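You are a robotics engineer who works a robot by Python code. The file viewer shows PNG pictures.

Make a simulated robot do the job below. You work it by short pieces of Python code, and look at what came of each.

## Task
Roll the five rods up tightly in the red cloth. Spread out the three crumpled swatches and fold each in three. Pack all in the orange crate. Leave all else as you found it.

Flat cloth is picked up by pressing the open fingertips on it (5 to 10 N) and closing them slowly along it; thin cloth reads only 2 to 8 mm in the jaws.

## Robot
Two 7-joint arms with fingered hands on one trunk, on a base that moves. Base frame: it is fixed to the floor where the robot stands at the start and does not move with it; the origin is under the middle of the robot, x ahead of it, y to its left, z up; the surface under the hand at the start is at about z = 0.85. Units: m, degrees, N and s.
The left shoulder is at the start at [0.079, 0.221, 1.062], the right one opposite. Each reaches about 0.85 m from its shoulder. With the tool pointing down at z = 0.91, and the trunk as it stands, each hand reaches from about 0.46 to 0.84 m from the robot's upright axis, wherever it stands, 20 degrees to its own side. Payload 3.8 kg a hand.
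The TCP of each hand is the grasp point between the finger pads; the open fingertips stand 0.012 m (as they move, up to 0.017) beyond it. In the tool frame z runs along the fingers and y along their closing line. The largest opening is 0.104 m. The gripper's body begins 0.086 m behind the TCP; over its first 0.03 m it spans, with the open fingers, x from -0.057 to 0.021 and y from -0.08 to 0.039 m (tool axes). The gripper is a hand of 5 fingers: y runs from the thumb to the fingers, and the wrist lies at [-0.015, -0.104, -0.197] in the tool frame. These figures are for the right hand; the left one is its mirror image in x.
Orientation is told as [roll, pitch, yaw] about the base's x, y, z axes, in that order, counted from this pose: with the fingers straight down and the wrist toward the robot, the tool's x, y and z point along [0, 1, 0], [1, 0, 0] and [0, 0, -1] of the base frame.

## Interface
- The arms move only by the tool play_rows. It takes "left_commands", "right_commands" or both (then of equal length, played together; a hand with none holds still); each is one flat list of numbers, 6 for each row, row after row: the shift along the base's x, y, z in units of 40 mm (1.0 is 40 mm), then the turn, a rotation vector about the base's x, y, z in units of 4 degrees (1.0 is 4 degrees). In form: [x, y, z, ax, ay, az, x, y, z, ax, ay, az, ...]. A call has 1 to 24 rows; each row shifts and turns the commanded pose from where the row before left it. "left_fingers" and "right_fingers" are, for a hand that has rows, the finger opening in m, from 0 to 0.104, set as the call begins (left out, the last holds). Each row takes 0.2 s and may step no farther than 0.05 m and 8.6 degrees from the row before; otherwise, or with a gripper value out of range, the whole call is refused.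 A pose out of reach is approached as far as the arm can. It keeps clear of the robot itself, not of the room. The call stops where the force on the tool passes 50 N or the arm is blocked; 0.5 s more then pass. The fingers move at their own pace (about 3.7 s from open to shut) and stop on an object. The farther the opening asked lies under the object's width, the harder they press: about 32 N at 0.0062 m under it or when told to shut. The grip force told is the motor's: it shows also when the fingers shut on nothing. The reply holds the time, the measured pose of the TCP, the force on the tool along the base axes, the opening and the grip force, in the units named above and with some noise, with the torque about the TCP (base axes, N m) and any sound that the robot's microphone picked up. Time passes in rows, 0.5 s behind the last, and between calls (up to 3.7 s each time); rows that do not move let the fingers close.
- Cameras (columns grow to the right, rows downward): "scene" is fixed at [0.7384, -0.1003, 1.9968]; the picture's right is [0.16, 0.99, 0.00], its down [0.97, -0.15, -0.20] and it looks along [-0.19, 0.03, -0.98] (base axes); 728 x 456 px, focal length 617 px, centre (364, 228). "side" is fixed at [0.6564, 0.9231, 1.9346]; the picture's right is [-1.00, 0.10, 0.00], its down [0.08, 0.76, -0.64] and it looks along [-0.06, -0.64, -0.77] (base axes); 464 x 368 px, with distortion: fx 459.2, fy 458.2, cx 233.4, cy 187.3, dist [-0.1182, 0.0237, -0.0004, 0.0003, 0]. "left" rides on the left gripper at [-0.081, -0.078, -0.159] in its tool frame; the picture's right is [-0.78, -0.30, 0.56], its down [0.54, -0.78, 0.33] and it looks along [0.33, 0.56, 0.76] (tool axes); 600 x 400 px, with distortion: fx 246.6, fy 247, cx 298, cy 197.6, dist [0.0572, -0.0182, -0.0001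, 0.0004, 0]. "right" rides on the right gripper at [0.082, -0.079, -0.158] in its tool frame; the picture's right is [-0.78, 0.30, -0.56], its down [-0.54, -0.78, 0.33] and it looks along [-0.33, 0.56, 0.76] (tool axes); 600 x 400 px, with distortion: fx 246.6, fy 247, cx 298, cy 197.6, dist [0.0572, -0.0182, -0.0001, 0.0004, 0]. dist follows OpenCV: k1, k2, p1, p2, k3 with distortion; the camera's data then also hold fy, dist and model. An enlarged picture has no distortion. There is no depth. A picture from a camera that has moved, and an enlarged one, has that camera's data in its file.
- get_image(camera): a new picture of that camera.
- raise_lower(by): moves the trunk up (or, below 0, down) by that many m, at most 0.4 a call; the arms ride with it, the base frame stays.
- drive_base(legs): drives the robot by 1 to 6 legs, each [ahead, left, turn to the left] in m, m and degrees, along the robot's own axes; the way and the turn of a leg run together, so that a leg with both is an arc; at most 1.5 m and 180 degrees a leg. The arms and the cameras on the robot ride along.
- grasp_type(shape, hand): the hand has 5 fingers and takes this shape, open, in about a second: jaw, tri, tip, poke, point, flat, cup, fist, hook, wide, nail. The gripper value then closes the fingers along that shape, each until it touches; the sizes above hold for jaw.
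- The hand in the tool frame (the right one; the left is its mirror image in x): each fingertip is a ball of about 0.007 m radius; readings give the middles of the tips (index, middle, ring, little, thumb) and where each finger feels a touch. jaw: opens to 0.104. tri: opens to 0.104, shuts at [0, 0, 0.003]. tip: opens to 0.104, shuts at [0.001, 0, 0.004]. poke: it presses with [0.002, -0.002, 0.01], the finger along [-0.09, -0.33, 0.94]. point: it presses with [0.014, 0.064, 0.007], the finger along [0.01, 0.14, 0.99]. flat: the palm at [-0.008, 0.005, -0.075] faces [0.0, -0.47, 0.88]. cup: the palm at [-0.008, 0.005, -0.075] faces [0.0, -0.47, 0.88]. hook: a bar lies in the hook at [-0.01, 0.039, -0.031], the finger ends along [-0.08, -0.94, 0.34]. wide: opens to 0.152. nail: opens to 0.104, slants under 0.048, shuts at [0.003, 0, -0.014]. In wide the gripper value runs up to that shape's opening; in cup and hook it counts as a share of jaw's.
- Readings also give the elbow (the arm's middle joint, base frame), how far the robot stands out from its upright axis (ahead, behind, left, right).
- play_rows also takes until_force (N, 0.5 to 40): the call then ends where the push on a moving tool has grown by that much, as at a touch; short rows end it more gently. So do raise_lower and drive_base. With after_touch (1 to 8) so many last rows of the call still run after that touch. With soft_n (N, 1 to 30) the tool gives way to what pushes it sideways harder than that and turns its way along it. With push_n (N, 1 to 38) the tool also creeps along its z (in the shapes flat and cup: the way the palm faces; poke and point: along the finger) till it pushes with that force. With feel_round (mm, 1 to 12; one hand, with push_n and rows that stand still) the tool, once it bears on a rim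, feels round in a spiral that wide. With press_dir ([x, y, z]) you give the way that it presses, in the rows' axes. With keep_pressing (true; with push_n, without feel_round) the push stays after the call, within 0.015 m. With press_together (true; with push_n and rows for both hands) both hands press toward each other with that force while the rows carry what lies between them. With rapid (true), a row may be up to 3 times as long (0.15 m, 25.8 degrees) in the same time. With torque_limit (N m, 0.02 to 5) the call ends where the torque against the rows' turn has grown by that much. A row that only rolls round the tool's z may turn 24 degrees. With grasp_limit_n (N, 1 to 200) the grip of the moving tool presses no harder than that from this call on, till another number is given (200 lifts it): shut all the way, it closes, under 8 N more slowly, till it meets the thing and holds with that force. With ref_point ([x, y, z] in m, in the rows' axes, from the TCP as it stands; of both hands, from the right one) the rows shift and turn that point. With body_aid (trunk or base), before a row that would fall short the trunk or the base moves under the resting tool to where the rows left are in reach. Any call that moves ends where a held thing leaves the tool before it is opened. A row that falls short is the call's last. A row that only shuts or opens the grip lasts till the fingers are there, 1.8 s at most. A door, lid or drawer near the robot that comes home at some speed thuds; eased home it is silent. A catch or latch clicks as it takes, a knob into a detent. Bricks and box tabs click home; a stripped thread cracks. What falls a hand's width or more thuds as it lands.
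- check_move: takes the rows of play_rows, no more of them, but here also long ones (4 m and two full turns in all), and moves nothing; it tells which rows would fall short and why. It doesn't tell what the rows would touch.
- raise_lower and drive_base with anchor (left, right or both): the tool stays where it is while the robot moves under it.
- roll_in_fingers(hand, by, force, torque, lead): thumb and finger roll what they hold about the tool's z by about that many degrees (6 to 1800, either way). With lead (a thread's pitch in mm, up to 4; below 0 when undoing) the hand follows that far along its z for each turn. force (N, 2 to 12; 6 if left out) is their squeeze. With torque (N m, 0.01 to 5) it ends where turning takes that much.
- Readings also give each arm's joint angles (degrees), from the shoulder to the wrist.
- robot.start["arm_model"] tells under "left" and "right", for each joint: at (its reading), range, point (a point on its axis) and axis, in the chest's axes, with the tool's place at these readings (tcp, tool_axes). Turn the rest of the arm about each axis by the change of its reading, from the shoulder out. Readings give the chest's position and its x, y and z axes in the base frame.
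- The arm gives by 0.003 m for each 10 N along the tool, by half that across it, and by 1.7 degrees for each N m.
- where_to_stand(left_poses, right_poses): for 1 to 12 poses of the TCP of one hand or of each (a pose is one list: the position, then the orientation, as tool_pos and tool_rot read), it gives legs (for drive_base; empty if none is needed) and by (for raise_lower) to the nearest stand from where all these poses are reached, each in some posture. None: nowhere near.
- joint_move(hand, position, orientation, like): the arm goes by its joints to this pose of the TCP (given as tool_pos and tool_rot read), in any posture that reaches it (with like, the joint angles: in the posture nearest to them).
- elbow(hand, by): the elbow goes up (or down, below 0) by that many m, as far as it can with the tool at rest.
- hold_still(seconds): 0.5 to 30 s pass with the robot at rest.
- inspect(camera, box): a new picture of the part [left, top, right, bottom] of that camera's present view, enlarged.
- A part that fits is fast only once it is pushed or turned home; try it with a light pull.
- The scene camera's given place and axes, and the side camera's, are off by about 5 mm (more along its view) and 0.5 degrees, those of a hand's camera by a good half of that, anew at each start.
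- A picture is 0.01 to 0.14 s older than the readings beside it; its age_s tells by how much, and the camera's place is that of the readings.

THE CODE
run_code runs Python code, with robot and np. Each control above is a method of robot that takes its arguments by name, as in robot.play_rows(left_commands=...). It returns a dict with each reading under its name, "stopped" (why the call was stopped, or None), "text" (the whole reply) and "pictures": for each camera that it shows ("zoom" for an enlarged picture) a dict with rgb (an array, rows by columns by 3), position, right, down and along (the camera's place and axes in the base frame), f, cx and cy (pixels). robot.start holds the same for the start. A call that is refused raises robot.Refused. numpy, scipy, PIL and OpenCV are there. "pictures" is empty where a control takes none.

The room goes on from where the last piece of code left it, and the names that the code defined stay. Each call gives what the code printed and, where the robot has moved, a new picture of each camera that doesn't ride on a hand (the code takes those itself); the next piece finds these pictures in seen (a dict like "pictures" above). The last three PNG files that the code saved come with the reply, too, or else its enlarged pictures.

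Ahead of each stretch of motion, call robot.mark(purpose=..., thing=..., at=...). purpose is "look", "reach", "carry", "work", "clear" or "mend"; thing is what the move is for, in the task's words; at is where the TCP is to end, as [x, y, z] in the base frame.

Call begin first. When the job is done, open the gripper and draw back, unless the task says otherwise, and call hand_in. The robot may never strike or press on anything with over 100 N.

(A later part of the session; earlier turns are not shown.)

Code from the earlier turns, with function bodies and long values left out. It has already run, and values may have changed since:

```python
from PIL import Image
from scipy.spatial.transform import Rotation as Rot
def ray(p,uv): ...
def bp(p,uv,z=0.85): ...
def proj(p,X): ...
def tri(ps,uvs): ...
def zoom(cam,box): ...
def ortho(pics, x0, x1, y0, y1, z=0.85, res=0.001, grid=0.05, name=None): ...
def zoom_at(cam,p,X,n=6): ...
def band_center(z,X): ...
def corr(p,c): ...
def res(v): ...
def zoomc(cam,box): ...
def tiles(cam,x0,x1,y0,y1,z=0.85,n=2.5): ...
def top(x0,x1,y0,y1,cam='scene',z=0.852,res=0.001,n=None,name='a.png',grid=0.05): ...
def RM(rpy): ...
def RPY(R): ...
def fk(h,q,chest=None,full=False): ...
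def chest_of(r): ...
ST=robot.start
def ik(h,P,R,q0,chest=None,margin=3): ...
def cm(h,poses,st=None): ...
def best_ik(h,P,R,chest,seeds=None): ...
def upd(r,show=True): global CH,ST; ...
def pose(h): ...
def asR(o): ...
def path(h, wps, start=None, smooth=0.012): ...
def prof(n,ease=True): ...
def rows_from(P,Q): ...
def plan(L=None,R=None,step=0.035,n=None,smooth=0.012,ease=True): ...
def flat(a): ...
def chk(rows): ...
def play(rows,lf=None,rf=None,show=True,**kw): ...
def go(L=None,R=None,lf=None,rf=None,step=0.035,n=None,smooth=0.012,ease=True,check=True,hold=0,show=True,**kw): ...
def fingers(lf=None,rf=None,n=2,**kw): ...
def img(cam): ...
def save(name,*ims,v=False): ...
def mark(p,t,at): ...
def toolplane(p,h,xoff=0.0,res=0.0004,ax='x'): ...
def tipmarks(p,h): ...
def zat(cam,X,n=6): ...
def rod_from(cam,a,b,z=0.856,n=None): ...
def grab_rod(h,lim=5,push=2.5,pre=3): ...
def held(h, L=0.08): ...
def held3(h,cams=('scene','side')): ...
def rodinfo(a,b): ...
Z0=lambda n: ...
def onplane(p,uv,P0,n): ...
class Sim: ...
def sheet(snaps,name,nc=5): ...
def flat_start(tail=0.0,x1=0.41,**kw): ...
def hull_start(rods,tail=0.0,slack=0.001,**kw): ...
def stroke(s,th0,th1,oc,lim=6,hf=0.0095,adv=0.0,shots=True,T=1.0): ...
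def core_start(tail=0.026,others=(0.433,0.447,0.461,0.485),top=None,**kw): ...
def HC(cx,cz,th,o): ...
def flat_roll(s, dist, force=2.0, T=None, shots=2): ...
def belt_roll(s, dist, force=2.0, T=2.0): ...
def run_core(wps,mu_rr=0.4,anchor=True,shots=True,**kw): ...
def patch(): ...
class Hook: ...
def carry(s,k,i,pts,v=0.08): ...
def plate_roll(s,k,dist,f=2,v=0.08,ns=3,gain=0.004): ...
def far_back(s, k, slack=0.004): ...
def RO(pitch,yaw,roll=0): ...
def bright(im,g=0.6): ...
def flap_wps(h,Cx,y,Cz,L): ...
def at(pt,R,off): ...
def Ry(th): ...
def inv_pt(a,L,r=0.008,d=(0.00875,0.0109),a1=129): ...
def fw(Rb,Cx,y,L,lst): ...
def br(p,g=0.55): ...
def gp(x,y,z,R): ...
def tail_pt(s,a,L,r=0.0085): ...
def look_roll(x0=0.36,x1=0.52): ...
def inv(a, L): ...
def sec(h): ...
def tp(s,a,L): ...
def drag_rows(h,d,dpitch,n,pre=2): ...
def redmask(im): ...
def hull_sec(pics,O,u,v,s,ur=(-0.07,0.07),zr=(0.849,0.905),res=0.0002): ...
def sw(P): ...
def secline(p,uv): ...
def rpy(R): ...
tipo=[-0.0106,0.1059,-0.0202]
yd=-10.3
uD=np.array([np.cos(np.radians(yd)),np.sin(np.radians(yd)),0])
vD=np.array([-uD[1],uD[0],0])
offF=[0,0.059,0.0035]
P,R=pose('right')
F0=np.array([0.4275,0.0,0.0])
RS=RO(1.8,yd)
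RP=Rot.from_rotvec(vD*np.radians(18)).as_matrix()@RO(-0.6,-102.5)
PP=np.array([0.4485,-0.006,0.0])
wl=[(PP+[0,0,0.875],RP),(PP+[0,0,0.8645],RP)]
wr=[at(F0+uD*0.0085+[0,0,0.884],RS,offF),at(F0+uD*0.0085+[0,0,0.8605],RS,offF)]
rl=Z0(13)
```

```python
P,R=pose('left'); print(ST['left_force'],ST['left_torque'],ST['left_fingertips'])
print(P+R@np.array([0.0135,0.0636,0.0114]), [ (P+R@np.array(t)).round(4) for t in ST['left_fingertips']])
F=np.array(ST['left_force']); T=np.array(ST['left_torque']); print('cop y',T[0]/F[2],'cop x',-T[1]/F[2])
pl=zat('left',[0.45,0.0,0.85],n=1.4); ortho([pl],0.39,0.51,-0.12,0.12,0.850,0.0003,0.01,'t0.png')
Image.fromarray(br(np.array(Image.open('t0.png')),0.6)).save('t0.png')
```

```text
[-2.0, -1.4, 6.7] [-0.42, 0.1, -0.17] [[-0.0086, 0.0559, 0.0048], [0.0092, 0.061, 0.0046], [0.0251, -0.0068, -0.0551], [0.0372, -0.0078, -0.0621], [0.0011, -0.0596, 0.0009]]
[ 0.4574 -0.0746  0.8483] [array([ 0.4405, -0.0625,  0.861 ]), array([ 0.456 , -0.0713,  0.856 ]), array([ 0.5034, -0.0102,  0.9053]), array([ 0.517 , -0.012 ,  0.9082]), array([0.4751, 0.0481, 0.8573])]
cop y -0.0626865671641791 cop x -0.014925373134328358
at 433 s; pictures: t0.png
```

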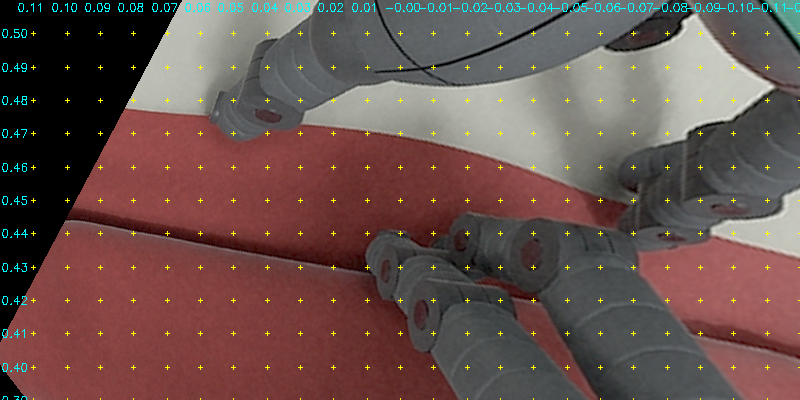

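```python
P,R=pose('left')
RP=Rot.from_rotvec(vD*np.radians(17)).as_matrix()@RO(-2.0,-102.0)
print(rpy(RP),rpy(R))
PP=np.array([0.448,0.008,0.0])
mark('mend','free end of the red cloth',PP+[0,0,0.861])
r=go(L=[(P+[-0.001,0.001,0.008],None),(PP+[0,0,0.869],RP),(PP+[0,0,0.863],RP)],n=5,smooth=0.003,check=False,show=False)
r=play({'left':Z0(6)},push_n=10,press_dir=[0,0,-1],keep_pressing=True)
F=np.array(ST['left_force']); T=np.array(ST['left_torque']); print('cop y',T[0]/F[2],'cop x',-T[1]/F[2])
pl=zat('left',[0.45,0.0,0.85],n=1.4); ortho([pl],0.39,0.51,-0.12,0.12,0.850,0.0003,0.01,'t0.png')
Image.fromarray(br(np.array(Image.open('t0.png')),0.6)).save('t0.png')
```

```text
[ -17.0078   -2.4096 -101.3408] [ -17.8   -2.2 -102.2]
t=436.2 stopped=None base [-0.0377, -0.0007, 0.0]
  l [0.4502, 0.0089, 0.8605] [-17.0, -2.6, -101.4] F [0.6, 1.9, 11.6] open 0.0965 grip 0.1 elb [0.24 0.23 1.1 ]
  r [0.3774, 0.0097, 0.8662] [-0.2, 1.9, -10.3] F [-0.1, -0.1, -0.8] open 0.0994 grip 0.1 elb [ 0.13 -0.27  0.98]
  > left_mean force: [0.35, 0.63, 8.89]
  > left_still pressing with: 10
  > left_touch: [-, [0.0119, 0.0623, 0.0127], -, -, -]
  > right_mean force: [0.03, -0.26, -0.79]
  > left joints allow a turn about the tool's z of: [0.0, -170.0]
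cop y -0.052586206896551725 cop x -0.005172413793103448
at 437 s; pictures: scene, side, t0.png
```

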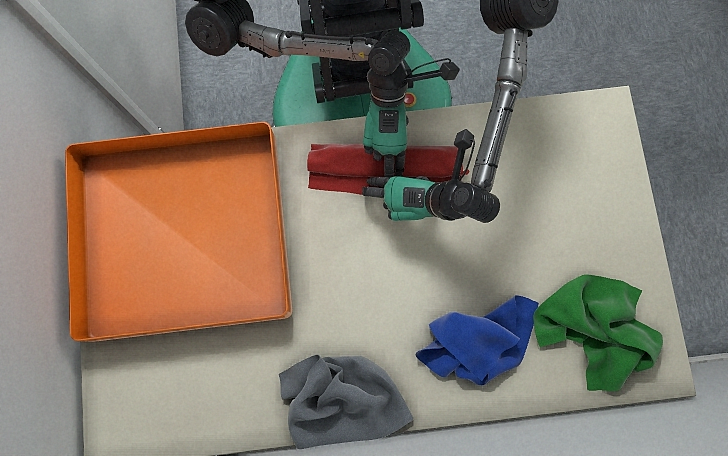

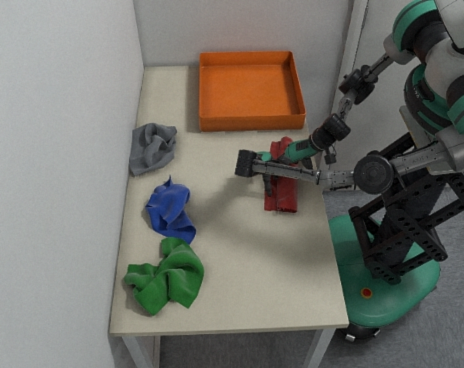

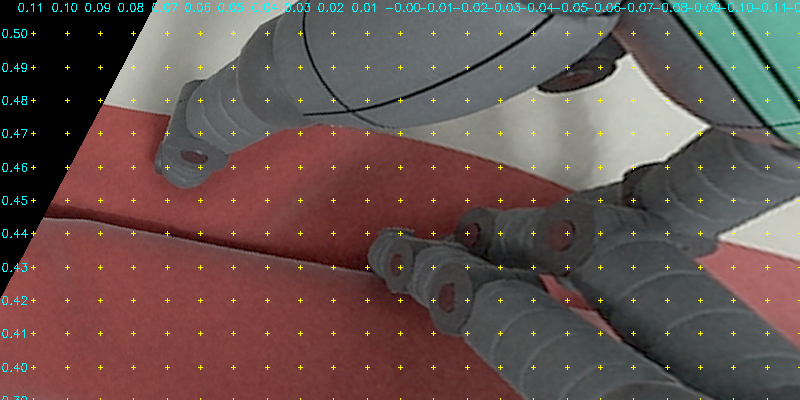

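```python
rl=Z0(5); rl[0,3:]=np.array([0.98,-0.198,0])*(-1.7)/4
r=play({'left':rl},push_n=12,press_dir=[0,0,-1],keep_pressing=True,show=False)
F=np.array(ST['left_force']); T=np.array(ST['left_torque']); print(F,'cop y',T[0]/F[2],'cop x',-T[1]/F[2])
P,R=pose('right')
mark('work','roll of red cloth',P-uD*0.04)
r=go(R=[(P-uD*0.022,None)],n=8,ease=False,until_force=4.5,check=False)
look_roll(0.31,0.51)
save('h.png',br(zat('left',[0.42,0.0,0.87],n=1.3)),br(zat('right',[0.40,0.0,0.87],n=1.2)))
```

```text
[-0.6  0.5 12.9] cop y 0.0069767441860465115 cop x 0.004651162790697674
t=443.0 stopped=None base [-0.0377, -0.0007, 0.0]
  l [0.4507, 0.0081, 0.8591] [-16.8, -3.3, -101.0] F [0.7, -0.3, 10.6] open 0.1026 grip 0.1 elb [0.24 0.23 1.1 ]
  r [0.3566, 0.013, 0.8664] [-0.1, 1.8, -10.3] F [2.6, -0.7, 0.9] open 0.0985 grip 0.0 elb [ 0.12 -0.27  0.98]
  > left_still pressing with: 12
  > left_touch: [-, [0.0122, 0.062, 0.0108], -, -, -]
  > right joints allow a turn about the tool's z of: [30.0, -230.0]
at 447 s; pictures: scene, side, t0.png, t1.png, h.png
```

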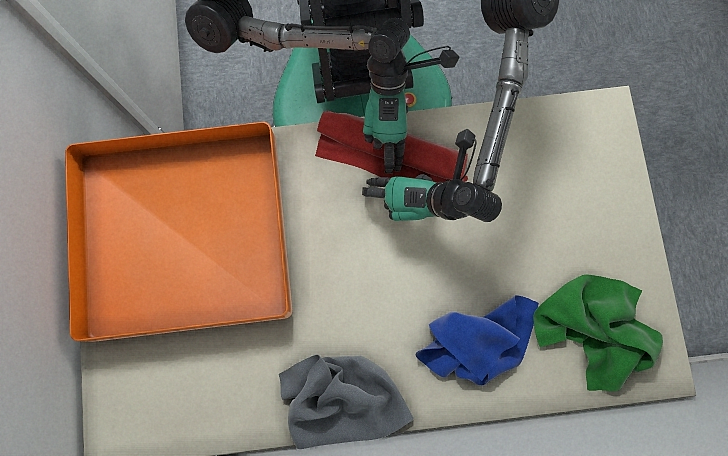

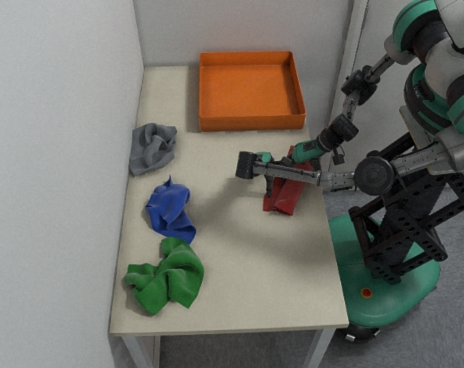

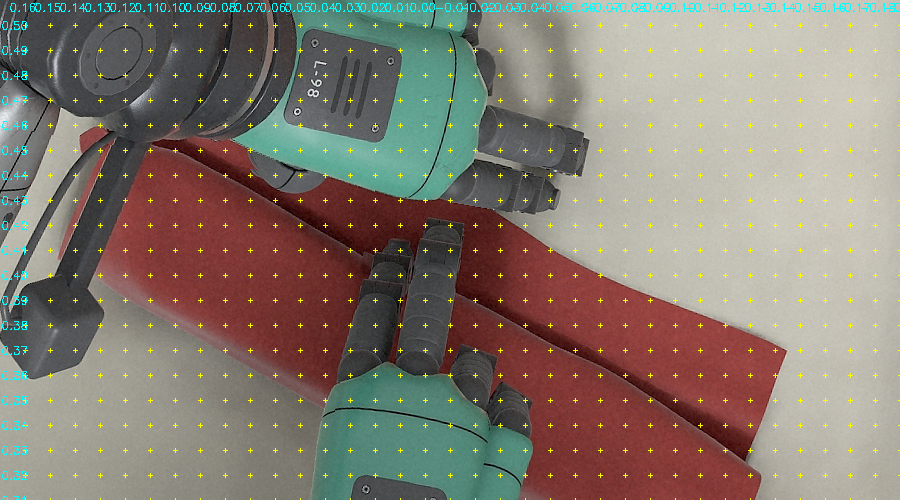

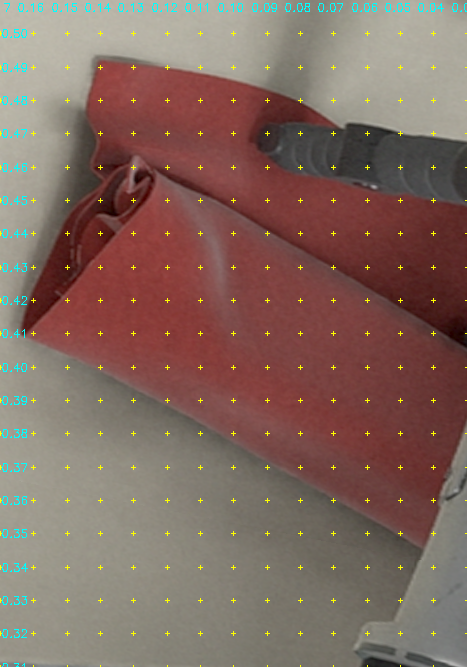

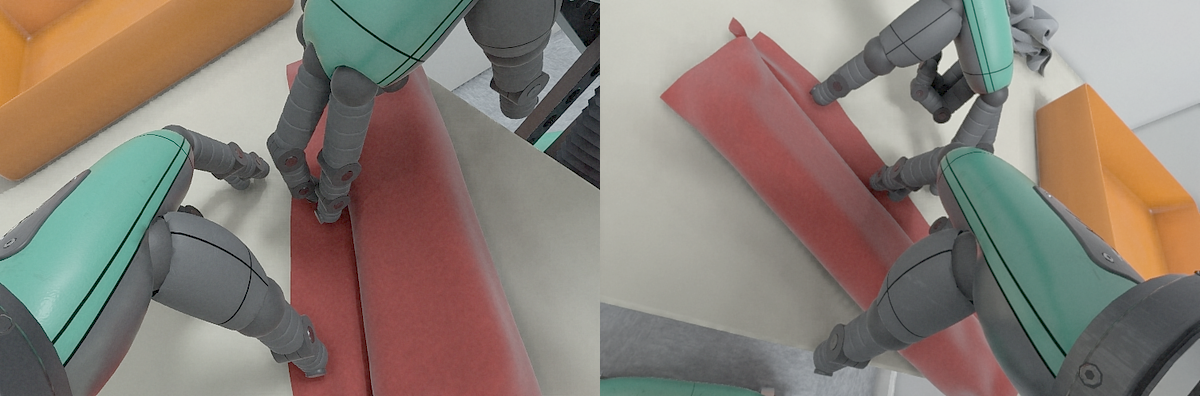

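```python
PL,RL=pose('left'); PR,RR=pose('right')
Fc=PR+RR@np.array(offF); print(Fc)
RD=RO(4.5,-26)
Fp=np.array([0.388,-0.056,0.0])
mark('mend','roll of red cloth',at(Fp+[0,0,0.857],RD,offF)[0])
r=go(L=[(PL+[0.002,0.004,0.035],None),([0.46,0.16,0.94],RO(0,-60)),([0.46,0.23,0.95],RO(0,-20))],
     R=[at(Fc+uD*0.004+[0,0,0.006],RO(3,-12),offF),at(Fp+[0.006,0.015,0.872],RO(4.5,-22),offF),at(Fp+[0,0,0.866],RD,offF)],lf=0.03,step=0.03,smooth=0.008)
top(0.25,0.51,-0.19,0.19,cam='scene',z=0.853,res=0.0004,name='t0.png',grid=0.01)
Image.fromarray(br(np.array(Image.open('t0.png')),0.7)).save('t0.png')
save('h.png',br(zat('side',[0.38,-0.02,0.87],n=4),0.7),br(zat('right',[0.38,-0.03,0.87],n=1.2)))
```

```text
[0.4145 0.0025 0.861 ]
t=451.1 stopped=None base [-0.0377, -0.0007, 0.0]
  l [0.4587, 0.2318, 0.9443] [-0.3, 0.0, -20.5] F [0.3, 0.0, -0.1] open 0.0298 grip 0.1 elb [0.09 0.46 1.12]
  r [0.3351, -0.03, 0.8739] [-0.1, 4.6, -25.8] F [0.5, -0.3, -0.1] open 0.0981 grip 0.1 elb [ 0.1  -0.28  0.97]
  > left joints allow a turn about the tool's z of: [180.0, -80.0]
  > right joints allow a turn about the tool's z of: [10.0, -270.0]
at 451 s; pictures: scene, side, t0.png, h.png
```

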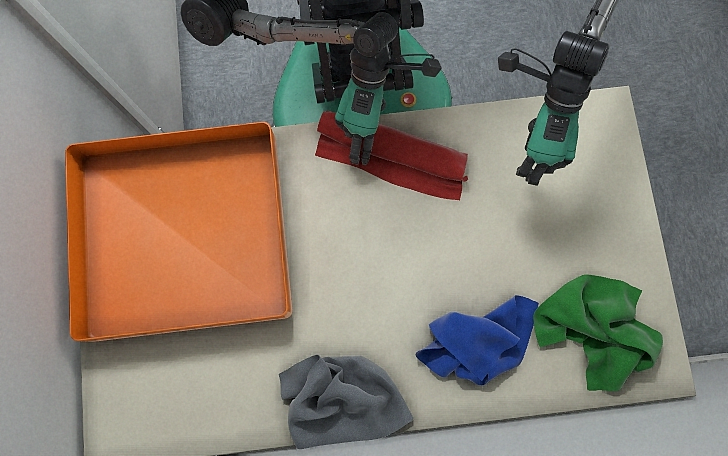

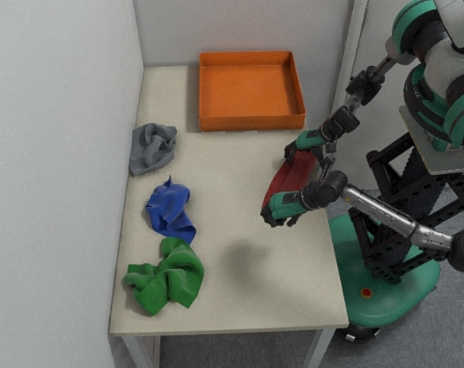

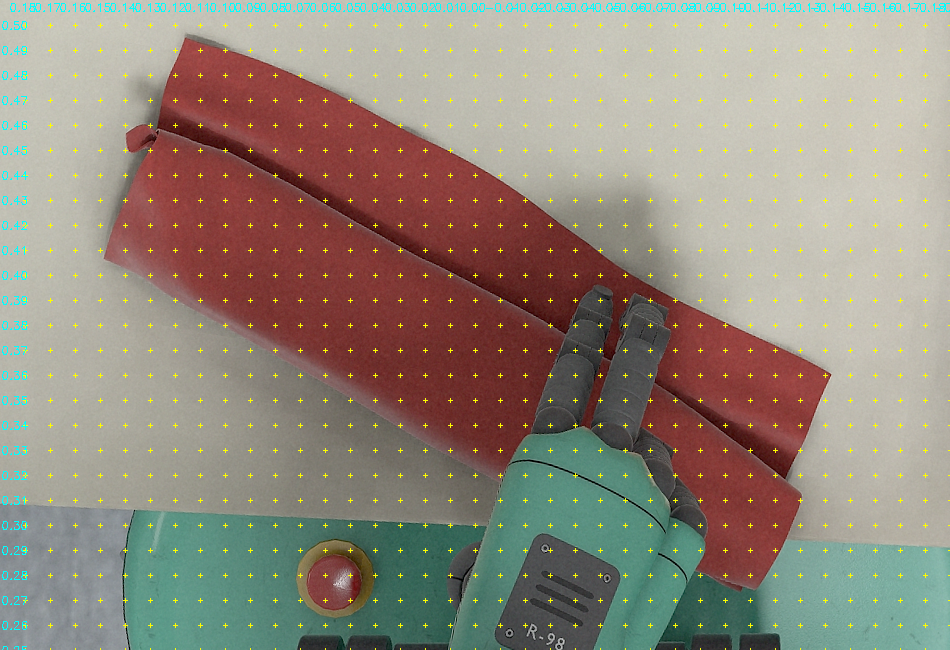

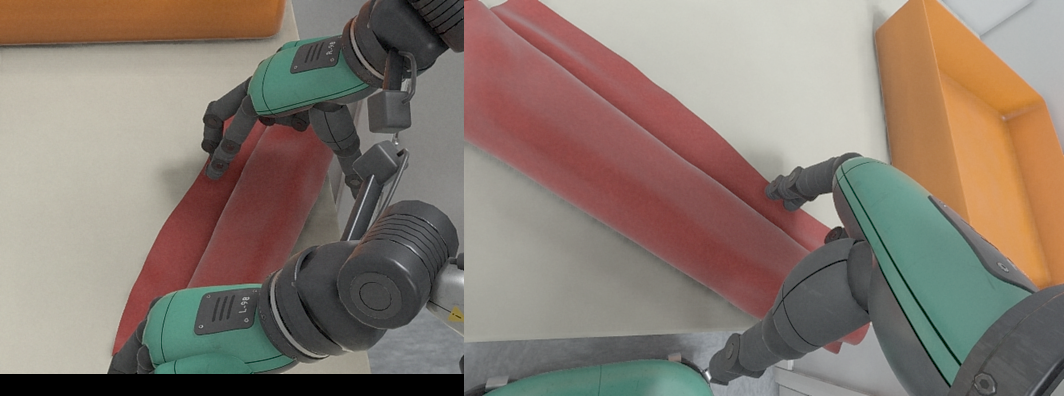

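```python
Fp=np.array([0.382,-0.053,0.0])
r=go(R=[at(Fp+[0,0,0.8595],RD,offF)],n=2,check=False,show=False)
r=play({'right':Z0(4)},push_n=6,press_dir=[0,0,-1],show=False)
P,R=pose('right'); Fc=P+R@np.array(offF)
w=[at(Fc+[0.023,-0.010,0],RO(4.5,-17),offF),at(Fc+[0.047,-0.016,0],RO(4.5,-8),offF)]
mark('mend','roll of red cloth',w[-1][0])
rows=plan(R=w,n=10,smooth=0.005)
r=play(rows,push_n=6,press_dir=[0,0,-1])
top(0.28,0.52,-0.19,0.19,cam='scene',z=0.853,res=0.0004,name='t0.png',grid=0.01)
Image.fromarray(br(np.array(Image.open('t0.png')),0.7)).save('t0.png')
```

```text
t=455.5 stopped=None base [-0.0377, -0.0007, 0.0]
  l [0.458, 0.2323, 0.9446] [-0.3, -0.1, -20.5] F [0.5, -0.2, -0.1] open 0.0298 grip 0.1 elb [0.09 0.46 1.12]
  r [0.3705, -0.0603, 0.8654] [-0.1, 4.3, -7.9] F [-1.3, 0.9, 6.7] open 0.0985 grip 0.2 elb [ 0.1  -0.32  0.99]
  > right joints allow a turn about the tool's z of: [50.0, -240.0]
at 456 s; pictures: scene, side, t0.png
```

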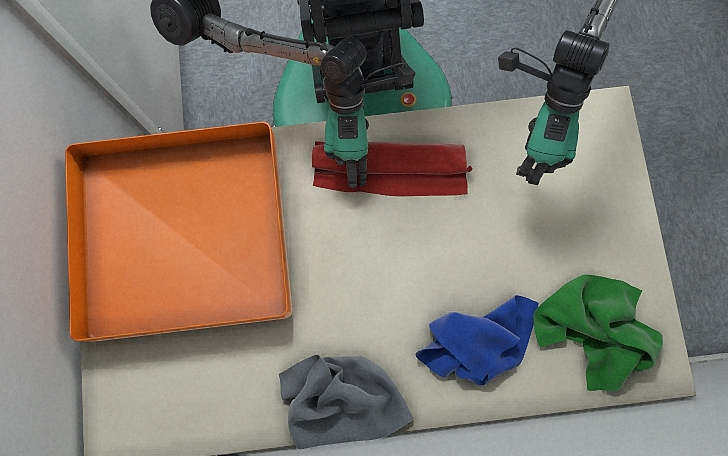

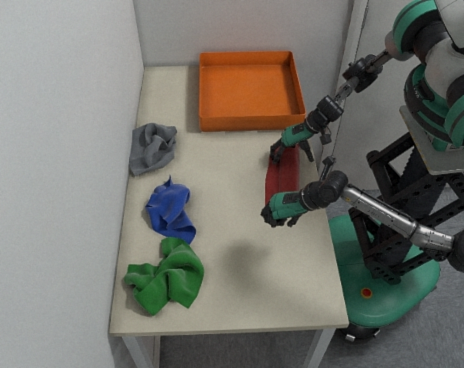

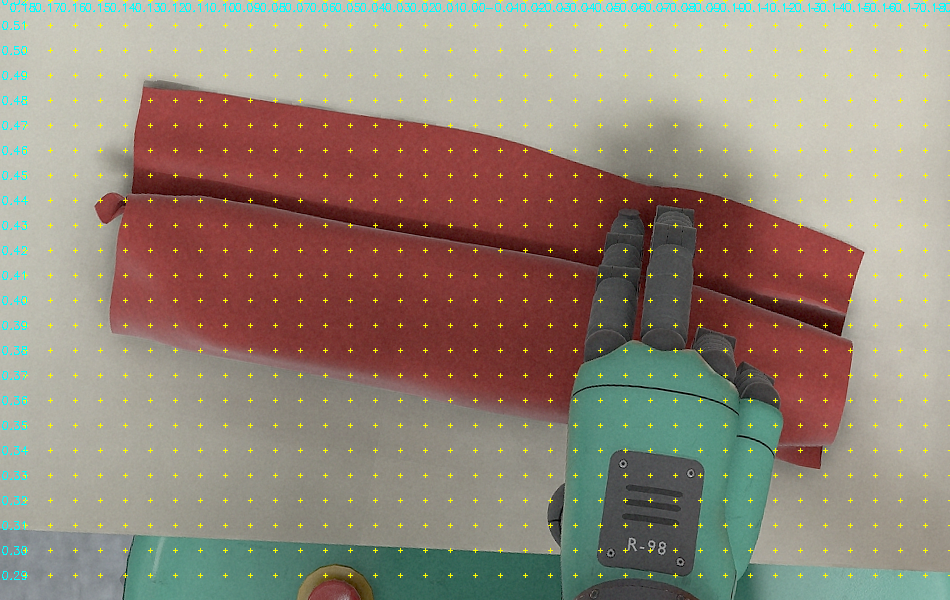

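```python
PR,RR=pose('right')
ye=-10.0; uE=np.array([np.cos(np.radians(ye)),np.sin(np.radians(ye)),0]); vE=np.array([-uE[1],uE[0],0])
F0=np.array([0.4225,0.007,0.0]); RQ=RO(16,ye)
TQ=F0+uE*0.0225
mark('reach','free end of the red cloth',TQ+[0,0,0.863])
r=go(R=[(PR+[0,0,0.04],None),(TQ+[-0.02,-0.03,0.915],RO(12,ye)),(TQ+[0.004,0,0.905],RQ)],rf=0.003,n=15,smooth=0.012,show=False)
r=go(R=[(TQ+[0.004,0,0.880],RQ),(TQ+[0,0,0.866],RQ)],n=5,smooth=0.004,check=False,show=False)
r=play({'right':Z0(4)},push_n=6,press_dir=[0,0,-1])
P,R=pose('right'); print([(P+R@np.array(t)).round(4) for t in ST['right_fingertips']], ST['right_torque'])
top(0.32,0.52,-0.19,0.19,cam='scene',z=0.853,res=0.0004,name='t0.png',grid=0.01)
Image.fromarray(br(np.array(Image.open('t0.png')),0.7)).save('t0.png')
save('h.png',br(zat('side',[0.43,0.01,0.865],n=8),0.7),br(zat('right',[0.43,0.01,0.86],n=2)))
```

```text
t=461.7 stopped=None base [-0.0377, -0.0008, 0.0]
  l [0.4585, 0.2319, 0.9444] [-0.3, 0.0, -20.5] F [0.1, -0.2, -0.1] open 0.0298 grip 0.1 elb [0.09 0.46 1.12]
  r [0.4458, 0.0036, 0.8612] [0.1, 16.0, -10.2] F [1.6, -0.5, 5.3] open 0.0025 grip 0.1 elb [ 0.2  -0.26  1.04]
  > left_mean force: [0.16, -0.17, -0.04]
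  > right_mean force: [1.6, -0.28, 2.8]
  > right_touch: [[0.0037, 0.008, 0.0105], -, -, -, -]
  > right joints allow a turn about the tool's z of: [80.0, -120.0]
[array([0.4522, 0.0112, 0.8566]), array([ 0.4509, -0.0076,  0.855 ]), array([ 0.45  , -0.0228,  0.9163]), array([ 0.4485, -0.0329,  0.922 ]), array([0.4363, 0.0047, 0.8611])] [0.03, 0.04, 0.0]
at 462 s; pictures: scene, side, t0.png, h.png
```

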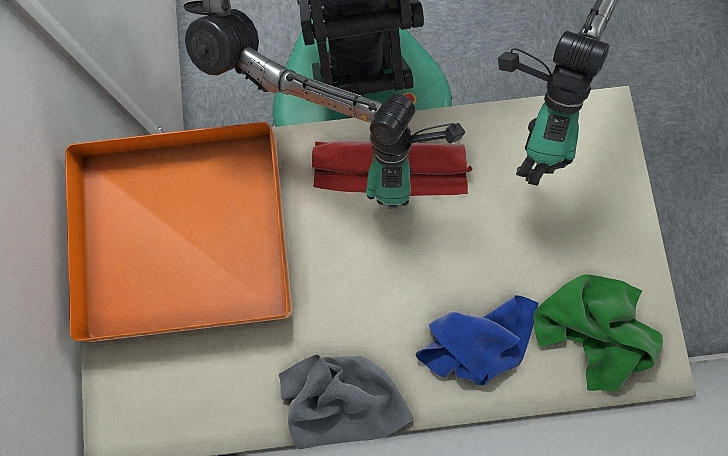

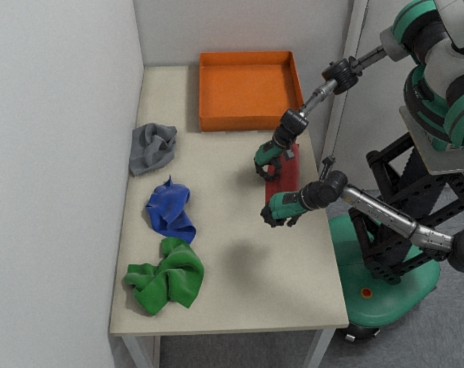

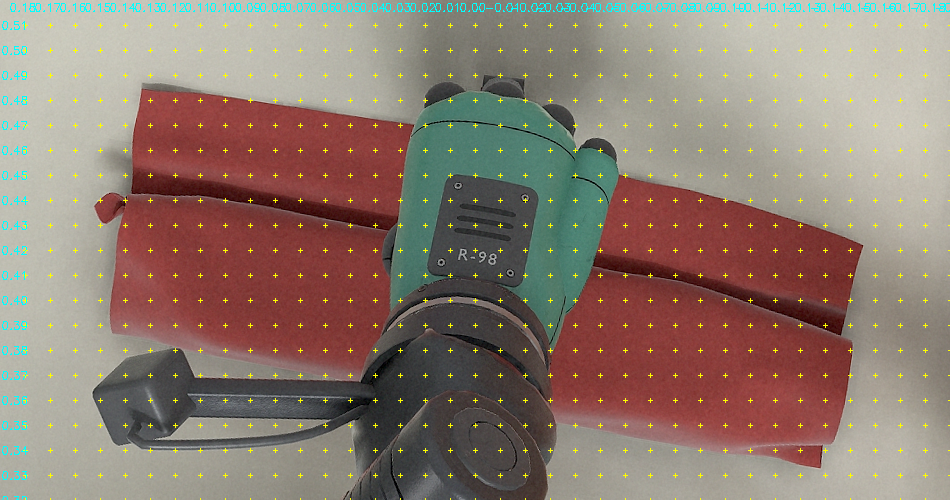

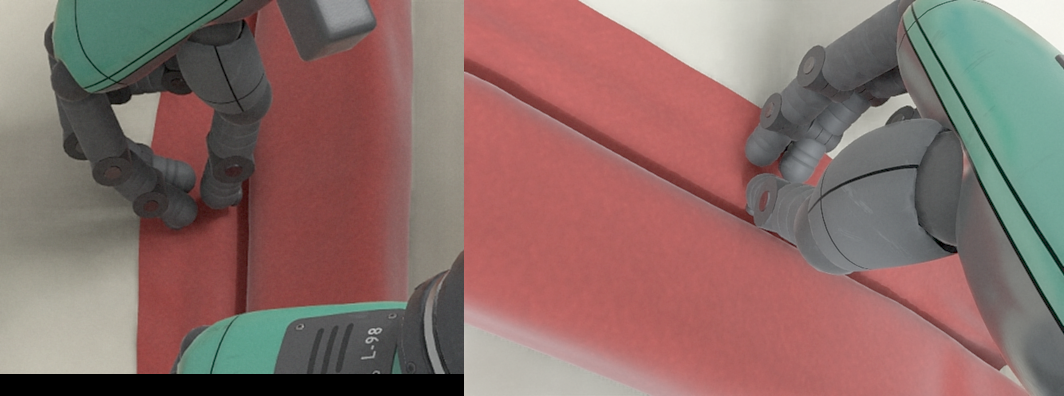

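```python
def p2(w1,fwd,dpitch=0.0,push=7,extra=2):
    P,R=pose('right'); w0=ST['right_opening']
    f0=P+R@np.array([0,w0/2+0.0075,0.004])
    R2=Rot.from_rotvec(vE*np.radians(dpitch)).as_matrix()@R
    P2=f0+uE*fwd-R2@np.array([0,w1/2+0.0075,0.004])
    n=max(int(round(abs(w1-w0)/0.0056)),int(abs(dpitch)/2.5),2)
    rows=plan(R=[(P2,R2)],n=n,ease=False,smooth=0)['right']
    mark('work','free end of the red cloth',P2)
    r=play({'right':np.vstack([rows,Z0(extra)])},rf=w1,push_n=push,press_dir=[0,0,-1])
    P,R=pose('right'); print([(P+R@np.array(t)).round(4) for t in ST['right_fingertips']])
def lk():
    top(0.32,0.54,-0.19,0.19,cam='scene',z=0.853,res=0.0004,name='t0.png',grid=0.01)
    Image.fromarray(br(np.array(Image.open('t0.png')),0.7)).save('t0.png')
    save('h.png',br(zat('side',[0.43,0.01,0.865],n=6),0.7),br(zat('right',[0.42,0.02,0.86],n=1.4)))
p2(0.032,0.021); lk()
```

```text
t=463.6 stopped=None base [-0.0377, -0.0007, 0.0]
  l [0.4583, 0.232, 0.9447] [-0.3, 0.0, -20.5] F [0.3, 0.0, 0.3] open 0.0298 grip 0.0 elb [0.09 0.46 1.12]
  r [0.4509, 0.0027, 0.8641] [0.2, 16.0, -10.1] F [-0.1, -0.6, 8.8] open 0.0313 grip 0.0 elb [ 0.2  -0.26  1.04]
  > left_mean force: [0.28, 0.1, 0.28]
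  > right_mean force: [0.56, -0.24, 4.98]
  > right joints allow a turn about the tool's z of: [70.0, -120.0]
[array([0.4693, 0.008 , 0.8562]), array([ 0.4691, -0.0101,  0.8556]), array([ 0.4553, -0.023 ,  0.9196]), array([ 0.4531, -0.0353,  0.9256]), array([0.4307, 0.0066, 0.8689])]
at 464 s; pictures: scene, side, t0.png, h.png
```

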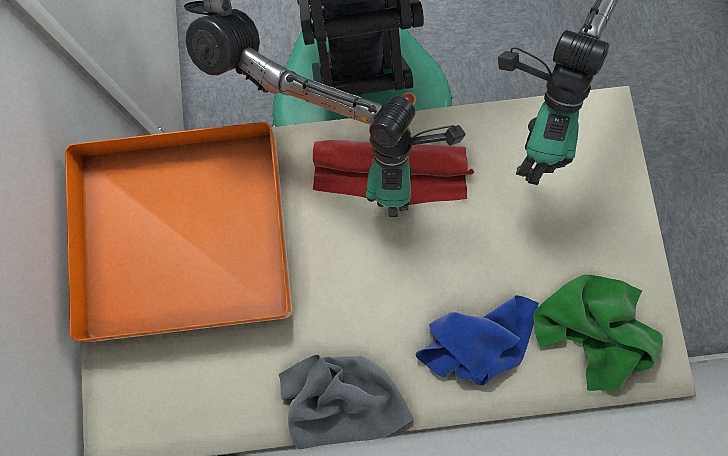

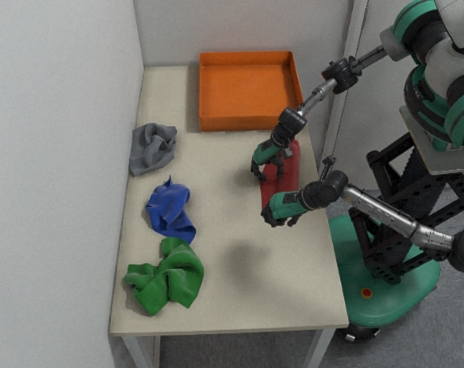

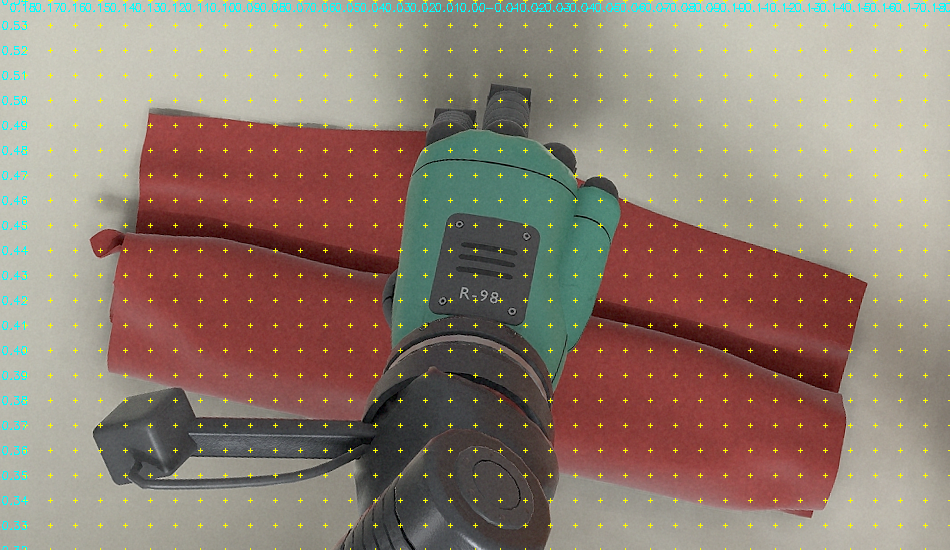

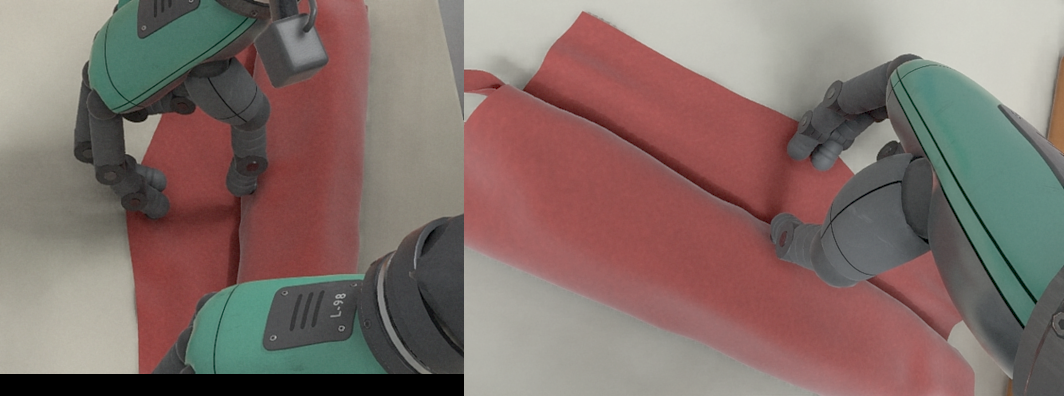

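```python
p2(0.056,0.021,dpitch=-11.5,push=8); lk()
```

```text
t=466.1 stopped=None base [-0.0377, -0.0008, 0.0]
  l [0.4586, 0.2319, 0.9447] [-0.3, 0.0, -20.5] F [0.1, 0.1, -0.2] open 0.0298 grip 0.1 elb [0.09 0.46 1.12]
  r [0.4589, 0.0013, 0.8631] [0.3, 4.8, -10.1] F [2.2, -0.7, 6.7] open 0.0468 grip 0.1 elb [ 0.19 -0.27  1.03]
  > left_mean force: [0.11, 0.02, 0.01]
  > right_mean force: [1.32, -0.49, 3.01]
  > right_touch: [-, [-0.0132, 0.0346, 0.0111], -, -, [0.0039, -0.0393, 0.0045]]
  > right joints allow a turn about the tool's z of: [60.0, -140.0]
[array([0.4906, 0.0041, 0.8569]), array([ 0.4914, -0.0131,  0.8559]), array([ 0.4525, -0.0225,  0.9192]), array([ 0.4503, -0.0346,  0.9252]), array([0.4281, 0.0069, 0.8635])]
at 467 s; pictures: scene, side, t0.png, h.png
```

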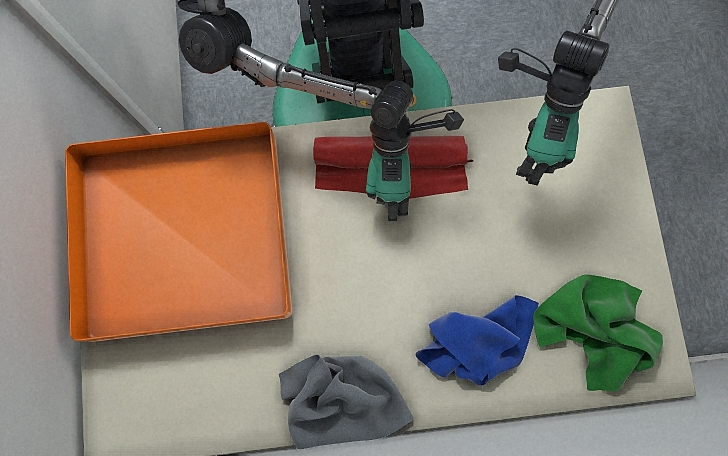

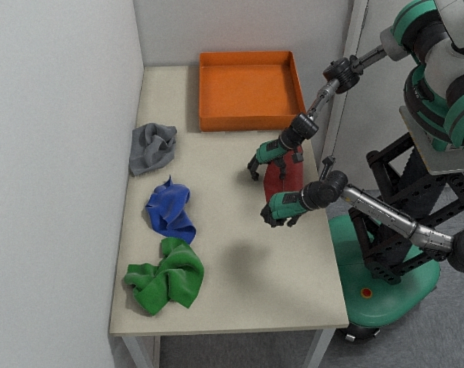

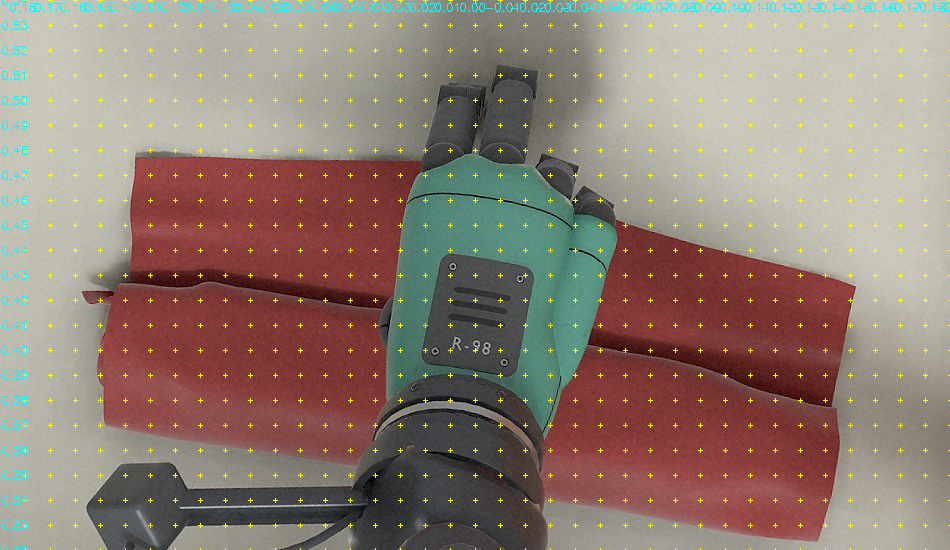

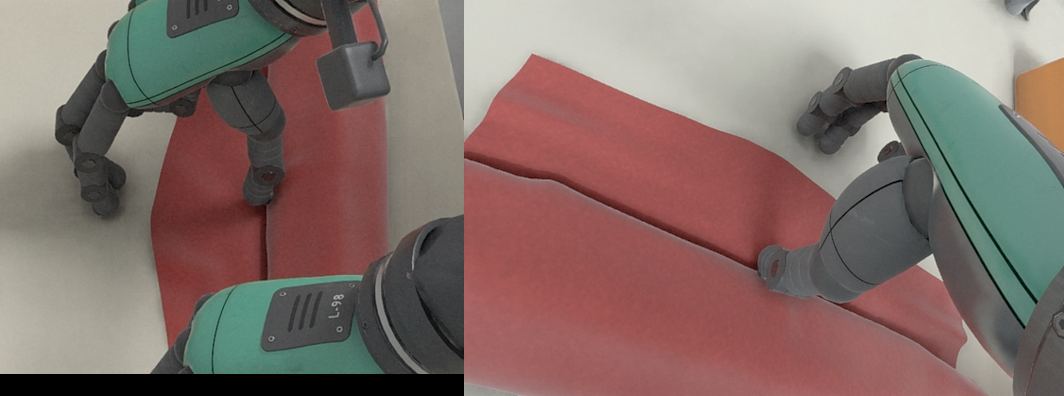

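```python
PR,RR=pose('right')
yf=-9.3; uF=np.array([np.cos(np.radians(yf)),np.sin(np.radians(yf)),0]); vF=np.array([-uF[1],uF[0],0])
O=np.array([0.382,0.008,0.0]); RF=RO(-27,yf)
T0=O+uF*0.012-vF*0.006+[0,0,0.884]
mark('reach','roll of red cloth',at(T0,RF,tipo)[0])
r=go(R=[(PR+[0.004,0,0.03],None),([0.41,0.008,0.915],RO(-8,yf))],n=6,show=False)
upd(robot.grasp_type(shape='flat',hand='right'),False)
r=go(R=[at(T0+[0.012,0,0.04],RO(-24,yf),tipo),at(T0+[0,0,0.012],RF,tipo)],step=0.022,smooth=0.01,show=False)
r=go(R=[at(T0+[0,0,-0.003],RF,tipo)],n=5,ease=False,until_force=1.6,check=False)
P,R=pose('right'); print('tip',P+R@np.array(tipo),ST['right_fingertips'])
top(0.30,0.52,-0.19,0.19,cam='scene',z=0.853,res=0.0004,name='t0.png',grid=0.01)
Image.fromarray(br(np.array(Image.open('t0.png')),0.7)).save('t0.png')
```

```text
t=474.7 stopped=stopped in row 5 (right hand): the force on the tool changed by as much as was asked; the commanded pose now lies on the row's line, as far along as the tool got base [-0.0377, -0.0007, 0.0]
  l [0.4587, 0.2319, 0.9444] [-0.3, 0.0, -20.5] F [-0.2, -0.2, -0.2] open 0.0298 grip 0.0 elb [0.09 0.46 1.12]
  r [0.3098, 0.025, 0.8167] [-0.3, -27.3, -9.4] F [-1.3, -1.7, 1.1] open 0.0 grip 0.1 elb [ 0.12 -0.29  0.98]
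  > right joints allow a turn about the tool's z of: [70.0, -130.0]
  > stopped in row 5 (right hand): the force on the tool changed by as much as was asked; the commanded pose now lies on the row's line, as far along as the tool got
tip [0.3918 0.0008 0.8833] [[0.0115, 0.0963, -0.0256], [-0.0109, 0.1054, -0.0192], [-0.0322, 0.0976, -0.0241], [-0.0536, 0.0733, -0.0331], [0.0412, 0.0575, -0.0474]]
at 475 s; pictures: scene, side, t0.png
```

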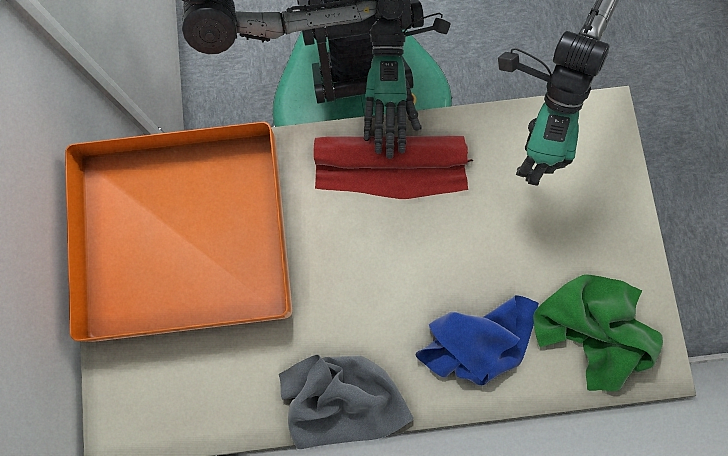

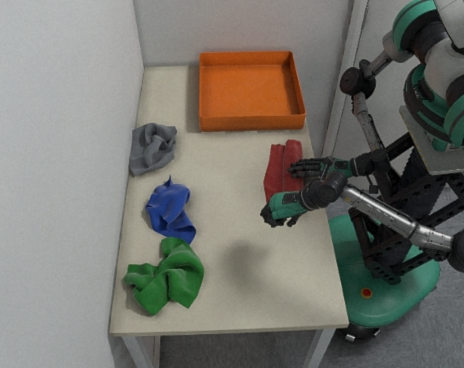

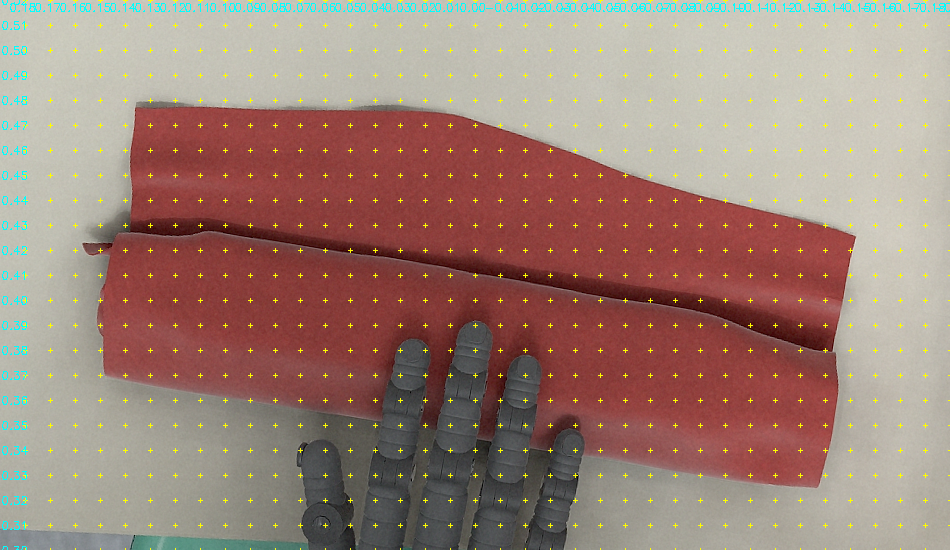

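```python
print(pose('right'),pose('left'))
print(uF,vF,yf)
```

```text
(array([0.3098, 0.025 , 0.8167]), array([[ 0.1657,  0.8767,  0.4516],
       [ 0.9862, -0.1451, -0.0801],
       [-0.0047,  0.4586, -0.8886]])) (array([0.4587, 0.2319, 0.9444]), array([[ 0.3502,  0.9367, -0.0018],
       [ 0.9367, -0.3502, -0.0049],
       [-0.0052,  0.    , -1.    ]]))
[ 0.9869 -0.1616  0.    ] [0.1616 0.9869 0.    ] -9.3
at 475 s; pictures: none, as the robot has not moved
```

```python
top(0.26,0.94,-0.63,0.50,res=0.0012,name='a.png')
look_roll(0.32,0.54)
print(ST['text'])
```

```text
clock: 474.7
left_tool_pos: [0.4587, 0.2319, 0.9444]
left_tool_rot: [-0.3, 0.0, -20.5]
left_force: [-0.2, -0.2, -0.2]
left_torque: [0.02, -0.05, 0.02]
left_opening: 0.0298
left_grasp_force: 0.0
left_shape: tri
left_fingertips: [[-0.0084, 0.0221, 0.0043], [0.0092, 0.022, 0.0037], [0.0251, -0.0068, -0.0551], [0.0355, -0.0077, -0.0621], [0.0, -0.0231, 0.0034]]
left_joint angles: [37.7, 60.3, -40.5, 111.4, 54.8, -61.4, 20.3]
left_elbow: [0.0931, 0.465, 1.116]
right_tool_pos: [0.3098, 0.025, 0.8167]
right_tool_rot: [-0.3, -27.3, -9.4]
right_force: [-1.3, -1.7, 1.1]
right_torque: [0.14, -0.24, 0.2]
right_opening: 0.0
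right_grasp_force: 0.1
right_shape: flat
right_fingertips: [[0.0115, 0.0963, -0.0256], [-0.0109, 0.1054, -0.0192], [-0.0322, 0.0976, -0.0241], [-0.0536, 0.0733, -0.0331], [0.0412, 0.0575, -0.0474]]
right_joint angles: [31.0, 18.6, -91.5, 107.1, -36.4, -98.3, 96.0]
right_elbow: [0.1169, -0.286, 0.9819]
right joints allow a turn about the tool's z of: [70.0, -130.0]
trunk travel left (down, up): [-0.309, 0.147]
robot x, y, heading: [-0.0377, -0.0007, 0.0]
stands out: [0.57, 0.35, 0.54, 0.34]
chest position: [-0.0559, -0.0001, 1.2383]
chest axes: [[0.9983, 0.0014, -0.0584], [-0.0014, 1.0, -0.0001], [0.0584, 0.0001, 0.9983]]
stopped in row 5 (right hand): the force on the tool changed by as much as was asked; the commanded pose now lies on the row's line, as far along as the tool got
at 475 s; pictures: a.png, t0.png, t1.png
```

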